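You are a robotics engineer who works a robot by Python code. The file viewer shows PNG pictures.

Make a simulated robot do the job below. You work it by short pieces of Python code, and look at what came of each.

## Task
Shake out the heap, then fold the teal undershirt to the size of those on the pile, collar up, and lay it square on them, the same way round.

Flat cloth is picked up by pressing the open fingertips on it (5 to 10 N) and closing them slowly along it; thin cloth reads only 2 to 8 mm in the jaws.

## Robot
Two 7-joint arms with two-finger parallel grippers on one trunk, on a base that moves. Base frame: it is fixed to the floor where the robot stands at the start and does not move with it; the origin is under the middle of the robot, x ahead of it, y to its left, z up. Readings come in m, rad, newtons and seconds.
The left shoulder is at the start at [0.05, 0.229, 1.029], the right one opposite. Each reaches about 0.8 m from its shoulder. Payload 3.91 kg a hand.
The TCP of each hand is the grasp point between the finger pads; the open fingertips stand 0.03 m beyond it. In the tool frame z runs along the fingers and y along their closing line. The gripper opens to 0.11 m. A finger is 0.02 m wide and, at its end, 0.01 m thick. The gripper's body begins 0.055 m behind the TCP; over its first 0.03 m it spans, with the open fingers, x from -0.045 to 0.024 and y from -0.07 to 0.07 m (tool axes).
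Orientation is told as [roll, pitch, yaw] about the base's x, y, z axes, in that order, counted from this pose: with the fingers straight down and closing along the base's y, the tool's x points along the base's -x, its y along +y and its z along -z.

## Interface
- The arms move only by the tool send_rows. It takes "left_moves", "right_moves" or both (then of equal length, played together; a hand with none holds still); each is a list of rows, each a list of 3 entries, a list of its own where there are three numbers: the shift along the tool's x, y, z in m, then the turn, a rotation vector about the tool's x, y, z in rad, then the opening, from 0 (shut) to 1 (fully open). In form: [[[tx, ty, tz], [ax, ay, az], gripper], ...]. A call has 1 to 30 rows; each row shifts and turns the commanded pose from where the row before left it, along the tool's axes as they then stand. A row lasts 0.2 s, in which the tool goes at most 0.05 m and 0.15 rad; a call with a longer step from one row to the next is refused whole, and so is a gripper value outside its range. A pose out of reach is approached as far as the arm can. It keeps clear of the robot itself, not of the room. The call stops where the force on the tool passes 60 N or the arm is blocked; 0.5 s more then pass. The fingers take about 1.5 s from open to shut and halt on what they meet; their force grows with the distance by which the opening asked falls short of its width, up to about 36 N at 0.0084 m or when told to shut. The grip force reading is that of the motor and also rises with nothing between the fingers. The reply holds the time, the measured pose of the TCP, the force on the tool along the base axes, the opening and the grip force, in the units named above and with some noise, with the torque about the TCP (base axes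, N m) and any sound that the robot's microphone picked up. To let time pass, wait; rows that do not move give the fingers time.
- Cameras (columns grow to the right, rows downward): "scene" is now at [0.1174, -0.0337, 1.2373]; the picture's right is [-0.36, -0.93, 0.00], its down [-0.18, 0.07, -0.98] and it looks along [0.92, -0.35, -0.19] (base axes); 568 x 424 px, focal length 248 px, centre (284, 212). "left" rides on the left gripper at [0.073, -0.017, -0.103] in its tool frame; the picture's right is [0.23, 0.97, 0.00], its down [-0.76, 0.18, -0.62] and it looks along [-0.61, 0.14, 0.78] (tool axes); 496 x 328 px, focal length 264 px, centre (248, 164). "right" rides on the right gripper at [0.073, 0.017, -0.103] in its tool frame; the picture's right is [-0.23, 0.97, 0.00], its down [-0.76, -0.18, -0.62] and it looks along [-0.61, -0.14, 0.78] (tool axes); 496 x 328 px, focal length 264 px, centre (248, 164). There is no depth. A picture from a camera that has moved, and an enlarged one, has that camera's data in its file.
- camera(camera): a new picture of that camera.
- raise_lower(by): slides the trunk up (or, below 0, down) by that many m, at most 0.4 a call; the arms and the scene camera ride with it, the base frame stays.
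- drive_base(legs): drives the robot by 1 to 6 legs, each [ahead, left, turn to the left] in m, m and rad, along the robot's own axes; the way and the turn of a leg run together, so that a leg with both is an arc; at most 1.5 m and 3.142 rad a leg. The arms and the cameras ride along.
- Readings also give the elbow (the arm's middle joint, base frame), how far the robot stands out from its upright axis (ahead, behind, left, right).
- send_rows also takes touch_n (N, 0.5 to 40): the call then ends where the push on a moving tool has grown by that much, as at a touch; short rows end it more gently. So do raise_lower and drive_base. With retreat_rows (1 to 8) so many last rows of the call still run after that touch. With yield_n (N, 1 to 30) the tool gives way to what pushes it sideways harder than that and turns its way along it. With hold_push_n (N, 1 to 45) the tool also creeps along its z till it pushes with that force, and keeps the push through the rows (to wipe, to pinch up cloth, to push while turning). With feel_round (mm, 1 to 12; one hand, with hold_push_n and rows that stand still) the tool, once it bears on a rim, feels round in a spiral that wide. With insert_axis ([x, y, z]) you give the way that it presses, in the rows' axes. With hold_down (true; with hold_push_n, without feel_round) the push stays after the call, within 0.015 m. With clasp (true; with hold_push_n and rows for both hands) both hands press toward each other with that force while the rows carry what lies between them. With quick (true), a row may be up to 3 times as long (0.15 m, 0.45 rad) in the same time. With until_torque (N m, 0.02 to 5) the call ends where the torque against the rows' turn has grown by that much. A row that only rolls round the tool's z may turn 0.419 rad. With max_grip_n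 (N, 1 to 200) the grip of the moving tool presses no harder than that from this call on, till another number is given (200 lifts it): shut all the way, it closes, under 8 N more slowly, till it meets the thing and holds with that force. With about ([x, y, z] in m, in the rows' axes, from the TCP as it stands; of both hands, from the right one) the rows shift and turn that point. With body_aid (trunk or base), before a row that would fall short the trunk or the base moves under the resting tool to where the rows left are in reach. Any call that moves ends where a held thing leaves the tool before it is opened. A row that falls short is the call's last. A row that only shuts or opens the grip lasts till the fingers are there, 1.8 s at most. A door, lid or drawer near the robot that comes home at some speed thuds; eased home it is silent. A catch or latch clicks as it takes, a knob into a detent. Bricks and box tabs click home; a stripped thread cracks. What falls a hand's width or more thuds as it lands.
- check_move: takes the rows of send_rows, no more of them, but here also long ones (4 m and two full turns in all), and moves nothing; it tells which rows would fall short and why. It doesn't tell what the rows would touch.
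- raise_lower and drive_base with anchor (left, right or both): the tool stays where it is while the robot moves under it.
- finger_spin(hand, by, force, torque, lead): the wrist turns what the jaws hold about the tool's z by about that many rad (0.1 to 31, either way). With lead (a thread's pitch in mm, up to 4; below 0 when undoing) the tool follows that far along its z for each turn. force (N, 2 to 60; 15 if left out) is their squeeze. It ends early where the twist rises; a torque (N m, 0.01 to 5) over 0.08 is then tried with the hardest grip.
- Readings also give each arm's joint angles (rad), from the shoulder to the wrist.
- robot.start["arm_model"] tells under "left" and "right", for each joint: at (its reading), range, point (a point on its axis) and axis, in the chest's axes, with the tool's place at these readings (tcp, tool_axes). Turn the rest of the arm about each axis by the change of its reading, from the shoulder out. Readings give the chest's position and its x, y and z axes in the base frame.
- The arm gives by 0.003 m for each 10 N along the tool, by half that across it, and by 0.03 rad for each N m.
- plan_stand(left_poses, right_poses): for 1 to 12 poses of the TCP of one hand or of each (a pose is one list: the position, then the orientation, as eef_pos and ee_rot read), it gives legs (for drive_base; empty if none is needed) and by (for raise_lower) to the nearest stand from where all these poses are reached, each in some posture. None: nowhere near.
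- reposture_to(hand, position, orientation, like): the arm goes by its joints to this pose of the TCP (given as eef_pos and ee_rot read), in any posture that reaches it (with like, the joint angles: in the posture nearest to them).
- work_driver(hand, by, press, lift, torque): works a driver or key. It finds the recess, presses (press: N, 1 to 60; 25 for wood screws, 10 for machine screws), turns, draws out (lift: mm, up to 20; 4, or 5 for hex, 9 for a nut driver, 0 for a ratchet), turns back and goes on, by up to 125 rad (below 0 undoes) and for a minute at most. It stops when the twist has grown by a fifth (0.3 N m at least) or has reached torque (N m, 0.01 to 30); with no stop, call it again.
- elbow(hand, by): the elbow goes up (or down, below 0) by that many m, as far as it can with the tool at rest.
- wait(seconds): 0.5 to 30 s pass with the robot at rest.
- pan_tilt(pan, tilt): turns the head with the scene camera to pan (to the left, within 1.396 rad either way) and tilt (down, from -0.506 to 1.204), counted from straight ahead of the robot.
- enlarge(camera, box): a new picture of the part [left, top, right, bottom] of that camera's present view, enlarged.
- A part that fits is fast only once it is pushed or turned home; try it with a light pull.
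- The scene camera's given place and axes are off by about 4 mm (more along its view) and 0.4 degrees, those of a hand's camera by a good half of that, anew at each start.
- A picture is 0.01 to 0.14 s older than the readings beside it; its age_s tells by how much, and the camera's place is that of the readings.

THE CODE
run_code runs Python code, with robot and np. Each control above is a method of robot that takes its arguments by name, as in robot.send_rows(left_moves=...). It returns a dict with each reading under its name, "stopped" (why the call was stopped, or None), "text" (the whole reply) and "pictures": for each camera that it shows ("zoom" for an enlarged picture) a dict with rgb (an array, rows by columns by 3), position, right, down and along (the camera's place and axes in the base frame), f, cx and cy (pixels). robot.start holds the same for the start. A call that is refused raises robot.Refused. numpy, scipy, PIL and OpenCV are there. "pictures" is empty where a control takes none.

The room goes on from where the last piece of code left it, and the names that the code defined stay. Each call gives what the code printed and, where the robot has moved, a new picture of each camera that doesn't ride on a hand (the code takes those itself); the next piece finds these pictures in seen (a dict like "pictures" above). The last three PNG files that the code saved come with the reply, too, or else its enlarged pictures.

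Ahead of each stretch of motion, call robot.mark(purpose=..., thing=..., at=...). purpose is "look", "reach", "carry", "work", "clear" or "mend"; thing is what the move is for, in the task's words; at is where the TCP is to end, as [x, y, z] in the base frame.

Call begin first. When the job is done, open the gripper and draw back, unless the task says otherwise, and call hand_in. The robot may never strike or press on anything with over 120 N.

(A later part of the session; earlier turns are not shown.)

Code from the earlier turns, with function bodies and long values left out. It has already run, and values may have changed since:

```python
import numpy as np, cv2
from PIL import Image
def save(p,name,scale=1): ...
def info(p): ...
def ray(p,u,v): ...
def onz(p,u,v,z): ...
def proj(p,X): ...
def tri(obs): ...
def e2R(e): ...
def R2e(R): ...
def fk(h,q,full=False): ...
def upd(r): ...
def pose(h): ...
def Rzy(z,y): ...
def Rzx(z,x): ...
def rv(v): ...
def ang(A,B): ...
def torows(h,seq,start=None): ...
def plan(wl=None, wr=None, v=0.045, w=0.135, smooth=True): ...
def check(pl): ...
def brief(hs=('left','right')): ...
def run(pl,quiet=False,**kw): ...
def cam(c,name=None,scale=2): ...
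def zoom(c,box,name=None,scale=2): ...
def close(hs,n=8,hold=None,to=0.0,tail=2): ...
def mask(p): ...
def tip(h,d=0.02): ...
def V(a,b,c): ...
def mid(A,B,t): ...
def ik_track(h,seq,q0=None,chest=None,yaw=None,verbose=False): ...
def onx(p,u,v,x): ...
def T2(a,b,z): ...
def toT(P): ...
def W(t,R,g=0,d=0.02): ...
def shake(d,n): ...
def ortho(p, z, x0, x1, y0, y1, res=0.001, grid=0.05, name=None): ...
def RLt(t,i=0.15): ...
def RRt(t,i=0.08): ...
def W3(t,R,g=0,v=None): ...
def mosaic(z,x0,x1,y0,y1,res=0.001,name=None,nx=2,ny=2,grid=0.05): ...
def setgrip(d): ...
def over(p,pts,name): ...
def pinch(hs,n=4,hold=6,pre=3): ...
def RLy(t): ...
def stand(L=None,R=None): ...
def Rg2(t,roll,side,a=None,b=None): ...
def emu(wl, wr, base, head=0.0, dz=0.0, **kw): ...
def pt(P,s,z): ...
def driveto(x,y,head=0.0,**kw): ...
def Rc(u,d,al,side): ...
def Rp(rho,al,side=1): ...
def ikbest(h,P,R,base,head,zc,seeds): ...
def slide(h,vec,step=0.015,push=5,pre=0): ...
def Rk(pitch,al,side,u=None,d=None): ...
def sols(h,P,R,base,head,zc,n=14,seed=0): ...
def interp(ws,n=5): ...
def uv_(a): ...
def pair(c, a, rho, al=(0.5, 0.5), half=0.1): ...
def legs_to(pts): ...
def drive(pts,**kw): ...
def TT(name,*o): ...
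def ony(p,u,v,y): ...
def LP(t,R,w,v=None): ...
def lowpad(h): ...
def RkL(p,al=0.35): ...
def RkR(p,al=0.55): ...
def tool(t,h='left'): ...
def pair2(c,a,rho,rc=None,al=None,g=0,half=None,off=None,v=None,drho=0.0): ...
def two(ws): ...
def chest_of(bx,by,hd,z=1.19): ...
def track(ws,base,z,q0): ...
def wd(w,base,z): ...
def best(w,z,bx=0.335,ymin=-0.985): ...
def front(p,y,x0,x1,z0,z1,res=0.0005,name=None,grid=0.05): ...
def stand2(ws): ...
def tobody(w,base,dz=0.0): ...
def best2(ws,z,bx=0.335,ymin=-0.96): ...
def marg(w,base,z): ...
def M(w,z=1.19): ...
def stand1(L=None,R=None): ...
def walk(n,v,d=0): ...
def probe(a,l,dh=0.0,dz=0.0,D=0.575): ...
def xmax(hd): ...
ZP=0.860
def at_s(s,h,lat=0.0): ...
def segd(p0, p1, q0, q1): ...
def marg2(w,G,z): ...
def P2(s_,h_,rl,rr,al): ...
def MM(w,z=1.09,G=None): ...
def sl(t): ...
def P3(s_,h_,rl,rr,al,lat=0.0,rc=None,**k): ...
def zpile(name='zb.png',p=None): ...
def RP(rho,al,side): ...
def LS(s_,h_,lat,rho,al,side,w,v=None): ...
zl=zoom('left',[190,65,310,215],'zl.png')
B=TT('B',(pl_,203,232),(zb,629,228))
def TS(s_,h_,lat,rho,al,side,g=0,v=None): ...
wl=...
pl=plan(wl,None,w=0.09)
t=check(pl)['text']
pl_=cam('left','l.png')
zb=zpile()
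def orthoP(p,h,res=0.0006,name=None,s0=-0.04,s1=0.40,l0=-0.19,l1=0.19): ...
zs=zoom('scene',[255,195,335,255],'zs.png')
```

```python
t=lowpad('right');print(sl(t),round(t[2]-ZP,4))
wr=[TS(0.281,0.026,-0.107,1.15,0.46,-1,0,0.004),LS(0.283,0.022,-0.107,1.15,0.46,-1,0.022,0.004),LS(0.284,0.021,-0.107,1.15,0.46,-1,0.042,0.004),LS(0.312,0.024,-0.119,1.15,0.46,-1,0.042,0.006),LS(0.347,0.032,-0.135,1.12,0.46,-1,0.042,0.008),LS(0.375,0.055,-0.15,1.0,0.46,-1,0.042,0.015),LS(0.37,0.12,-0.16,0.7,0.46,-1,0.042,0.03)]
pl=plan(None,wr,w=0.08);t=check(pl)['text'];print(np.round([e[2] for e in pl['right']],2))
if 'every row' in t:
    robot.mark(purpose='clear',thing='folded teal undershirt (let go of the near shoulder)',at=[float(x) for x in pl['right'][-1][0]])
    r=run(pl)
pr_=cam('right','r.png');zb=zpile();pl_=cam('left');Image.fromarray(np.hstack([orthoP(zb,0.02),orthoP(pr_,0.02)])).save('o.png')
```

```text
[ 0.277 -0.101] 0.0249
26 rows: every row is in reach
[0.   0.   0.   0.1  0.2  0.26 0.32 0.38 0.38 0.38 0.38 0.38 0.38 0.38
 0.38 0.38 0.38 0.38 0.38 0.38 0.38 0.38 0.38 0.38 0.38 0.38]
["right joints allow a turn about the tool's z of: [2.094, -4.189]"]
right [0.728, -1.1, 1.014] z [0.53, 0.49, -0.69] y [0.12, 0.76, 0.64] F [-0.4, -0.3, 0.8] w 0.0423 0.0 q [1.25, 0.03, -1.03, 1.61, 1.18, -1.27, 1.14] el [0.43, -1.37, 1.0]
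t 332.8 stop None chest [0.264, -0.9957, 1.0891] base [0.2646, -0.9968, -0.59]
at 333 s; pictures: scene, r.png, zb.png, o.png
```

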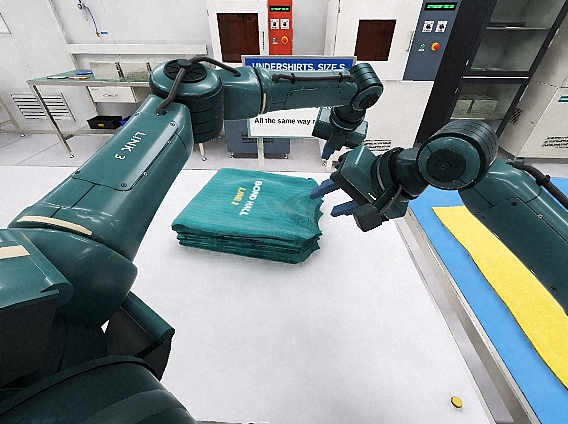

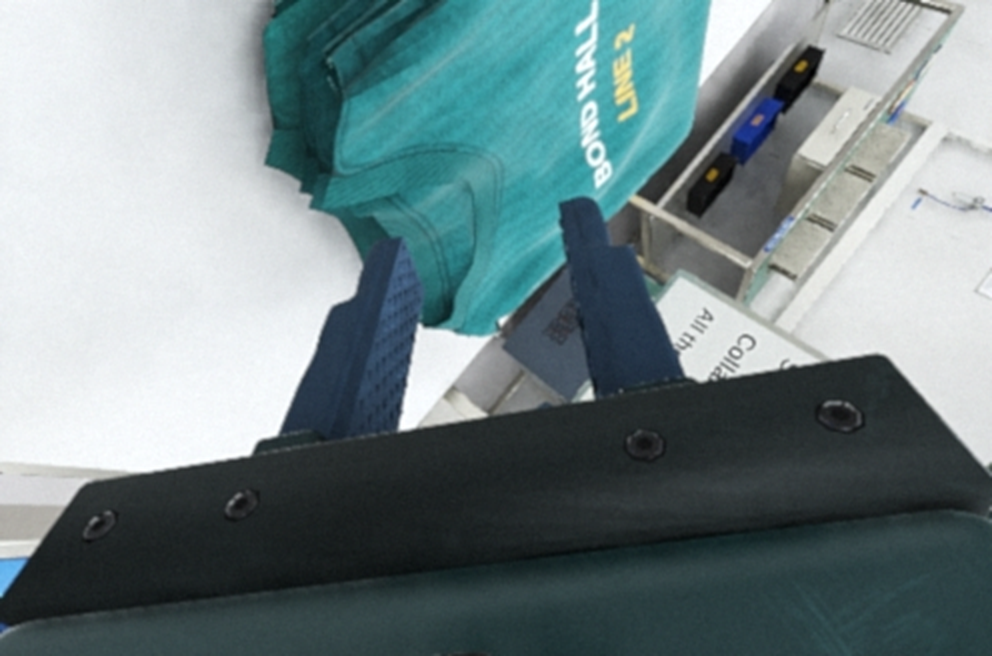

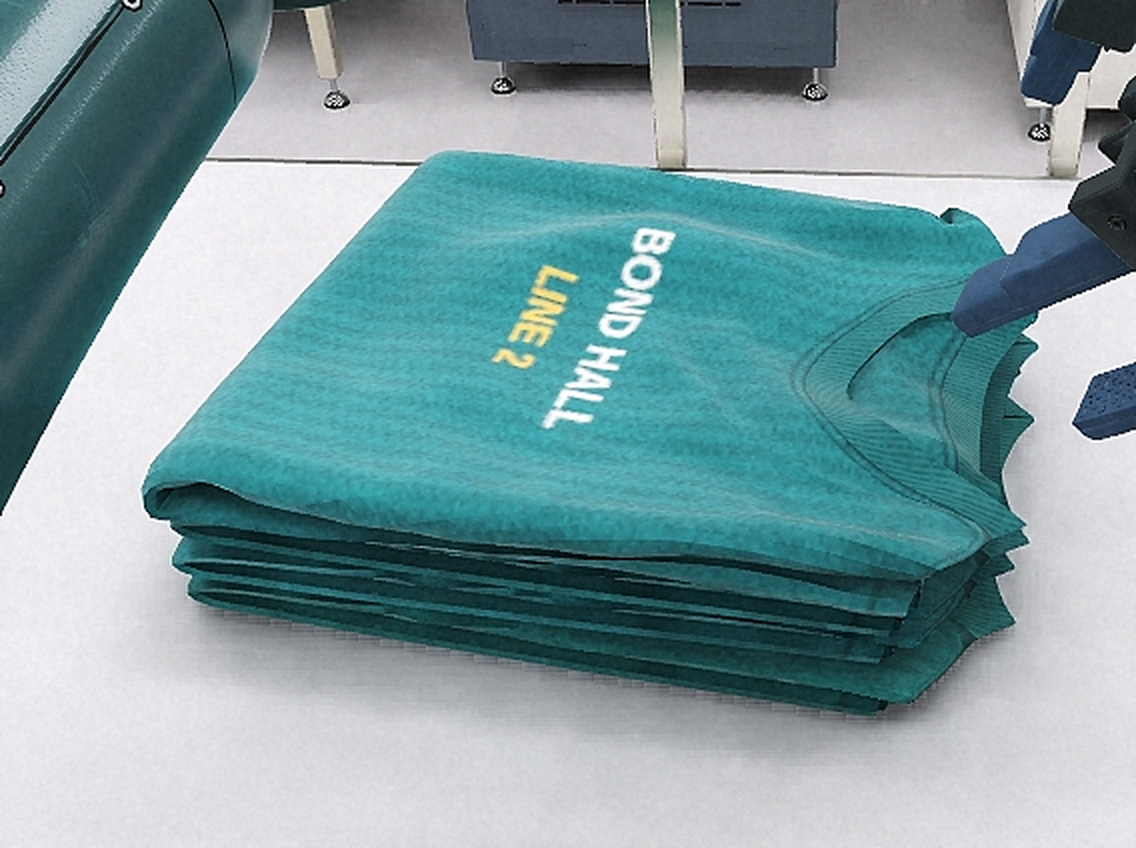

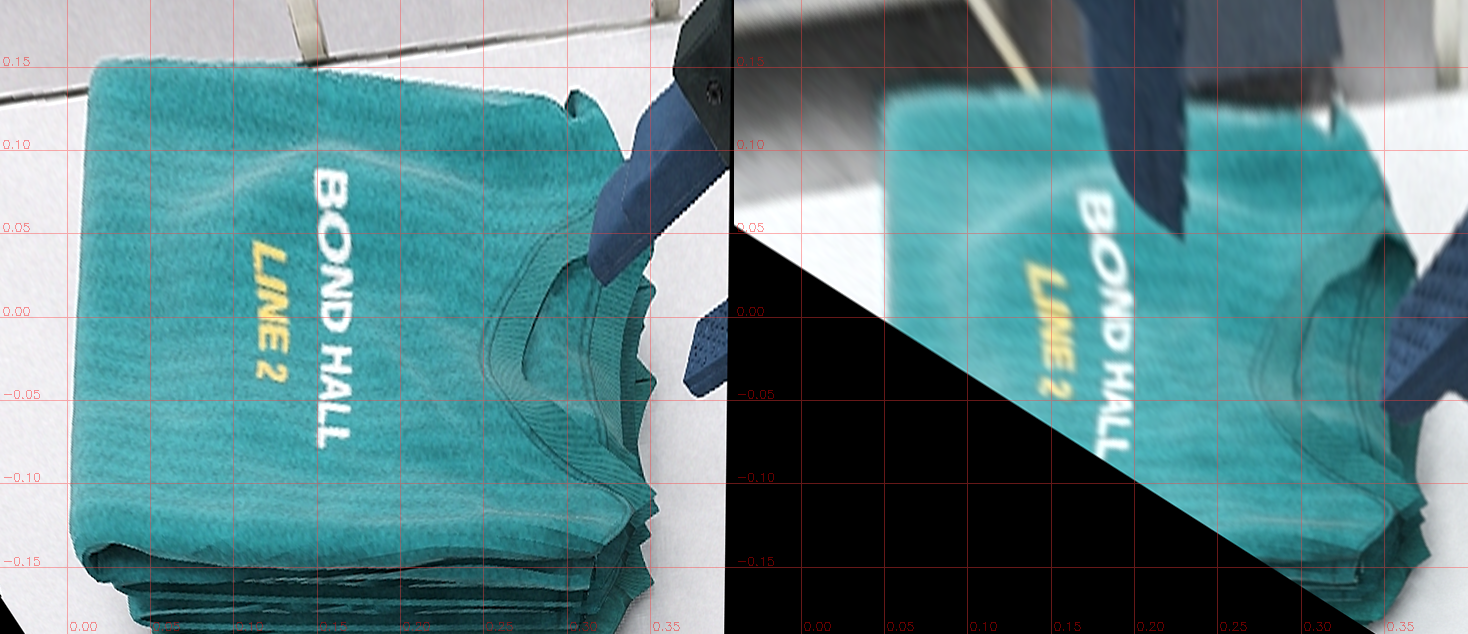

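```python
zl=zoom('left',[120,30,320,170],'zl.png');zs=zoom('scene',[165,205,255,272],'zs.png');zs2=zoom('scene',[250,205,335,270],'zs2.png')
```

```text
at 333 s; pictures: zl.png, zs.png, zs2.png
```

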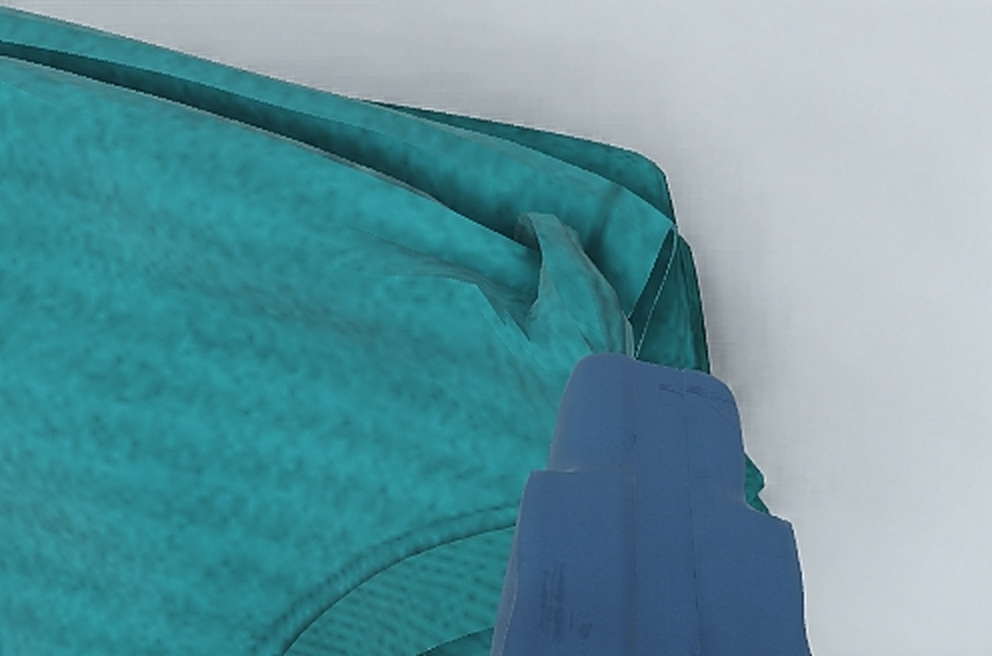

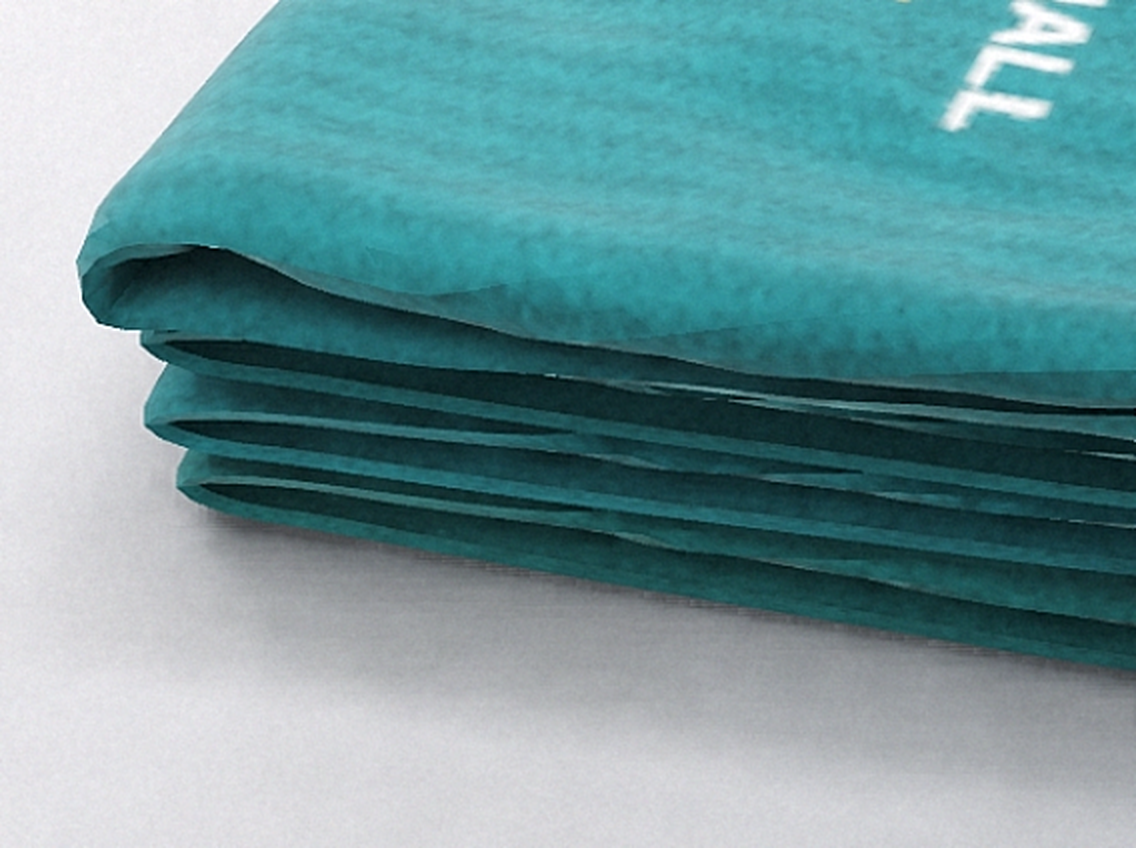

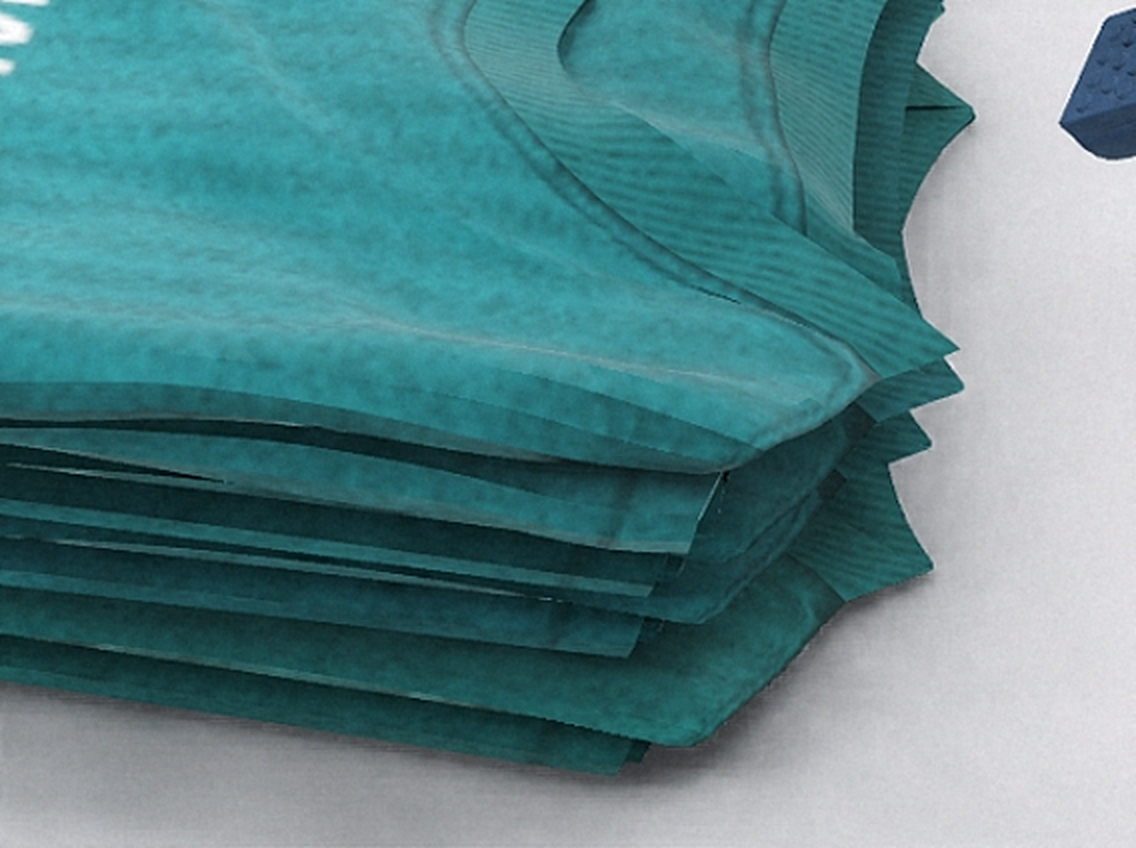

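```python
wl=[TS(0.28,0.21,0.02,0.1,0.52,1,0.6),TS(0.18,0.28,-0.10,-0.05,0.5,1,1.0)]
wr=[TS(0.42,0.17,-0.22,0.45,0.5,-1,0.7),TS(0.47,0.21,-0.28,0.2,0.55,-1,1.0)]
pl=plan(wl,wr,v=0.035,w=0.11);t=check(pl)['text']
if 'every row' in t:
    robot.mark(purpose='clear',thing='folded teal undershirt on the pile (draw both hands back)',at=[float(x) for x in pl['left'][-1][0]])
    r=run(pl)
pl_=cam('left','l.png');zb=zpile();orthoP(pl_,0.02,name='o.png')
```

```text
9 rows: every row is in reach
["left joints allow a turn about the tool's z of: [0.873, -5.061]", "right joints allow a turn about the tool's z of: [1.745, -4.189]"]
left [0.816, -0.92, 1.166] z [0.47, -0.12, -0.87] y [-0.16, -0.99, 0.06] F [-0.1, 0.0, -0.1] w 0.1101 0.0 q [2.44, 1.22, -1.74, 1.9, 1.63, -1.8, -2.07] el [0.66, -0.64, 1.18]
right [0.591, -1.184, 1.096] z [0.54, 0.09, -0.84] y [0.15, 0.97, 0.2] F [-0.1, 0.0, 0.2] w 0.1101 0.2 q [1.59, 0.29, -0.99, 2.04, 1.37, -1.75, 1.28] el [0.39, -1.44, 1.1]
t 335.1 stop None chest [0.2643, -0.9956, 1.0879] base [0.2646, -0.9968, -0.59]
at 335 s; pictures: scene, l.png, zb.png, o.png
```

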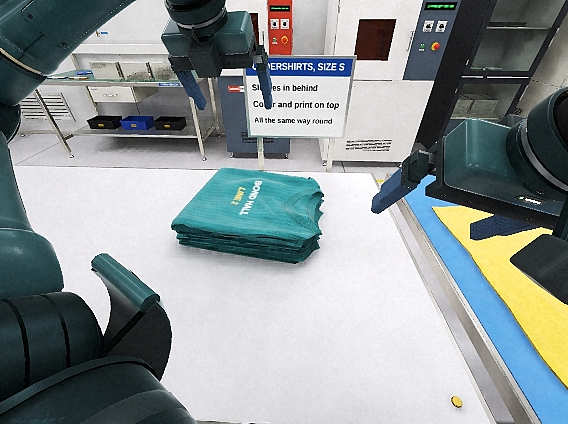

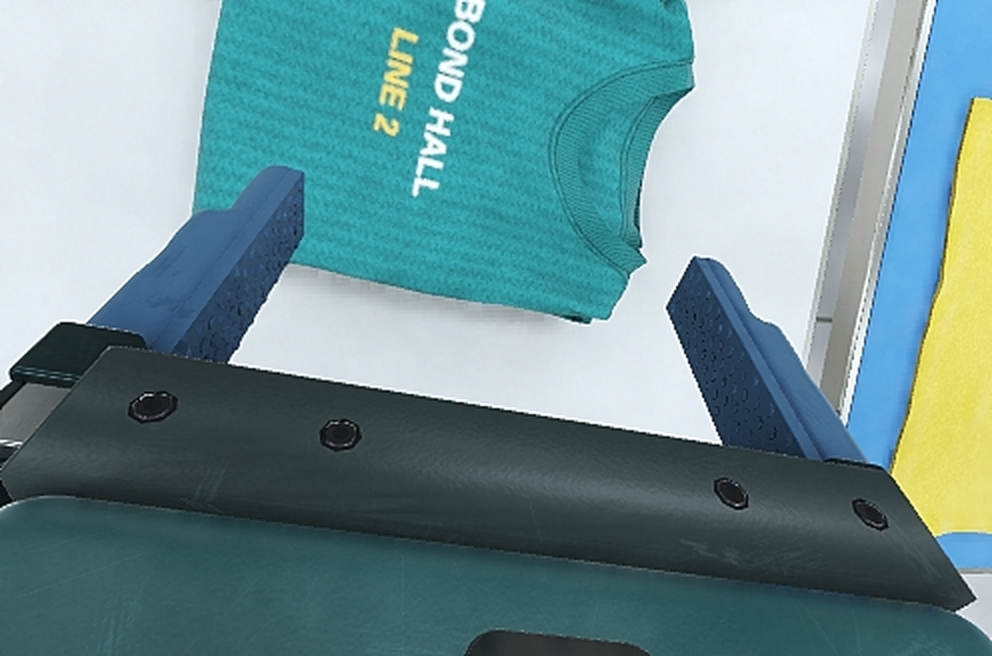

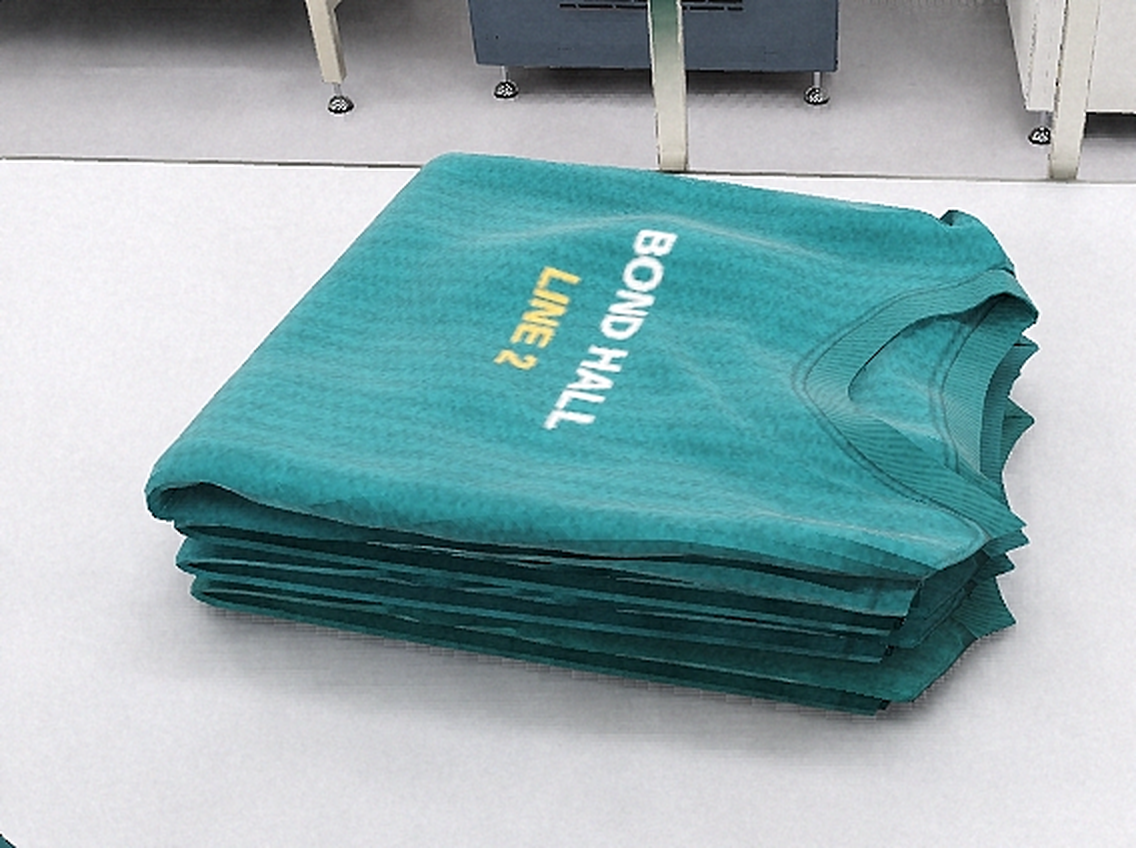

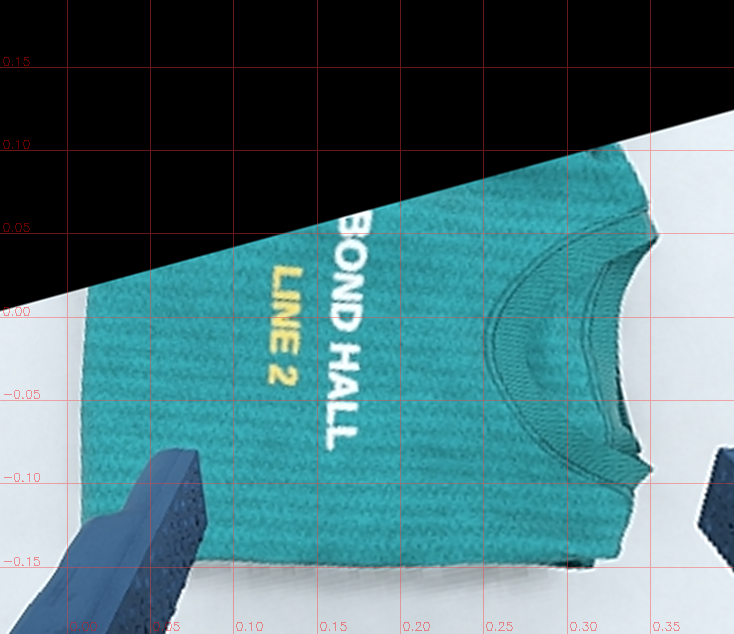

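```python
pl=plan([TS(-0.06,0.25,-0.20,-0.35,0.6,1,1.0)],None,v=0.035,w=0.11);t=check(pl)['text']
if 'every row' in t:
    robot.mark(purpose='clear',thing='folded teal undershirt on the pile (hands clear)',at=[float(x) for x in pl['left'][-1][0]])
    r=run(pl)
zb=zpile();brief()
```

```text
8 rows: every row is in reach
["left joints allow a turn about the tool's z of: [0.349, -5.76]"]
left [0.754, -0.659, 1.134] z [0.51, -0.37, -0.78] y [-0.15, -0.93, 0.34] F [0.1, -0.2, -0.2] w 0.1101 0.1 q [2.25, 2.02, -1.18, 1.92, 1.73, -1.94, -2.66] el [0.51, -0.54, 1.02]
t 337.3 stop None chest [0.2642, -0.9958, 1.0902] base [0.2646, -0.9968, -0.59]
left [0.754, -0.659, 1.134] z [0.51, -0.37, -0.78] y [-0.15, -0.93, 0.34] F [0.1, -0.2, -0.2] w 0.1101 0.1 q [2.25, 2.02, -1.18, 1.92, 1.73, -1.94, -2.66] el [0.51, -0.54, 1.02]
right [0.591, -1.184, 1.095] z [0.54, 0.09, -0.84] y [0.15, 0.97, 0.2] F [-0.1, -0.1, 0.5] w 0.1101 0.1 q [1.58, 0.29, -1.0, 2.05, 1.36, -1.75, 1.29] el [0.39, -1.44, 1.11]
t 337.3 stop None chest [0.2642, -0.9958, 1.0902] base [0.2646, -0.9968, -0.59]
at 337 s; pictures: scene, zb.png
```

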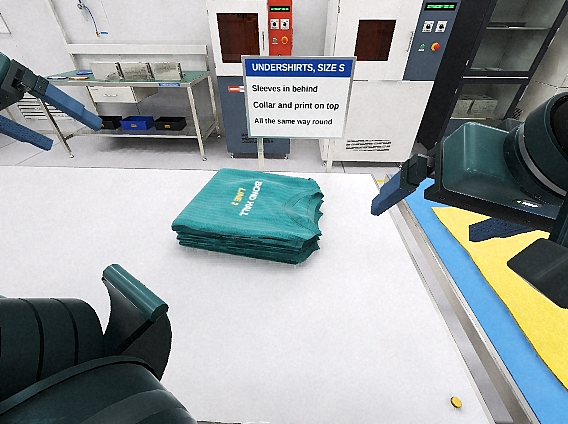

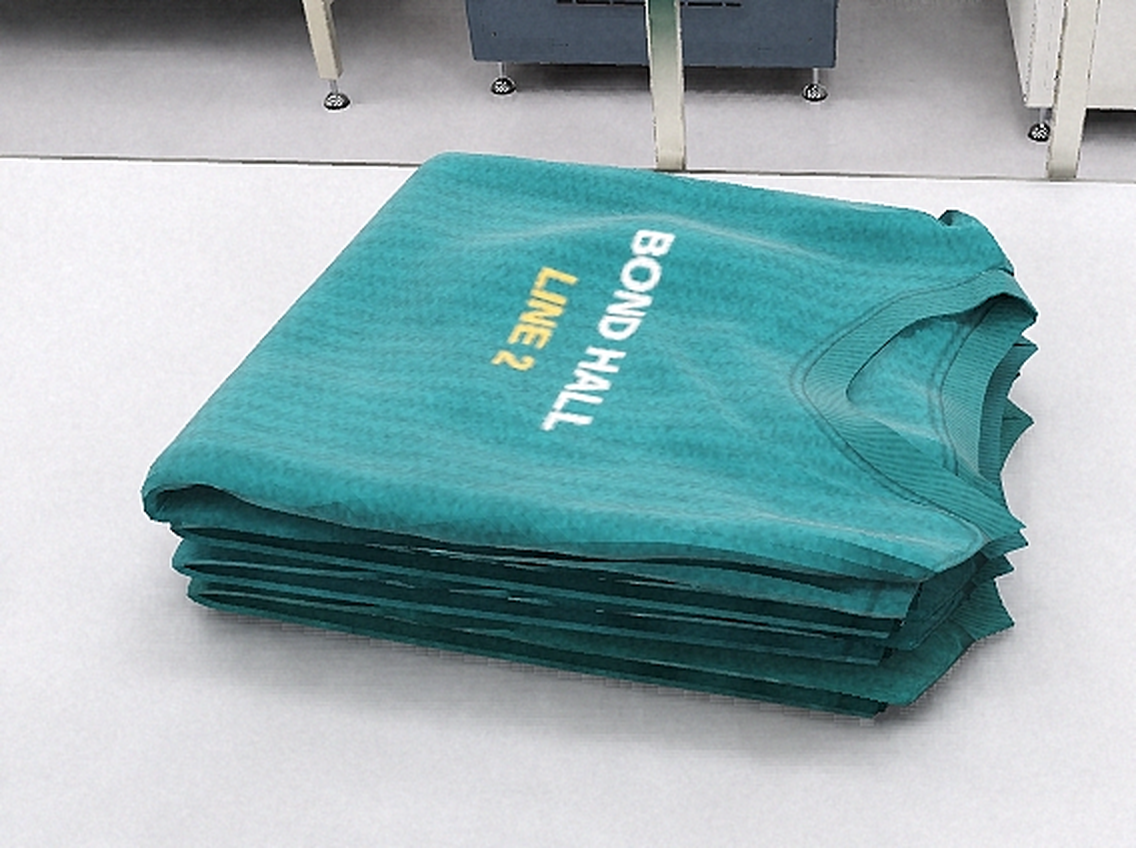

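Request:
hand_in()

```text
Handed in.
```

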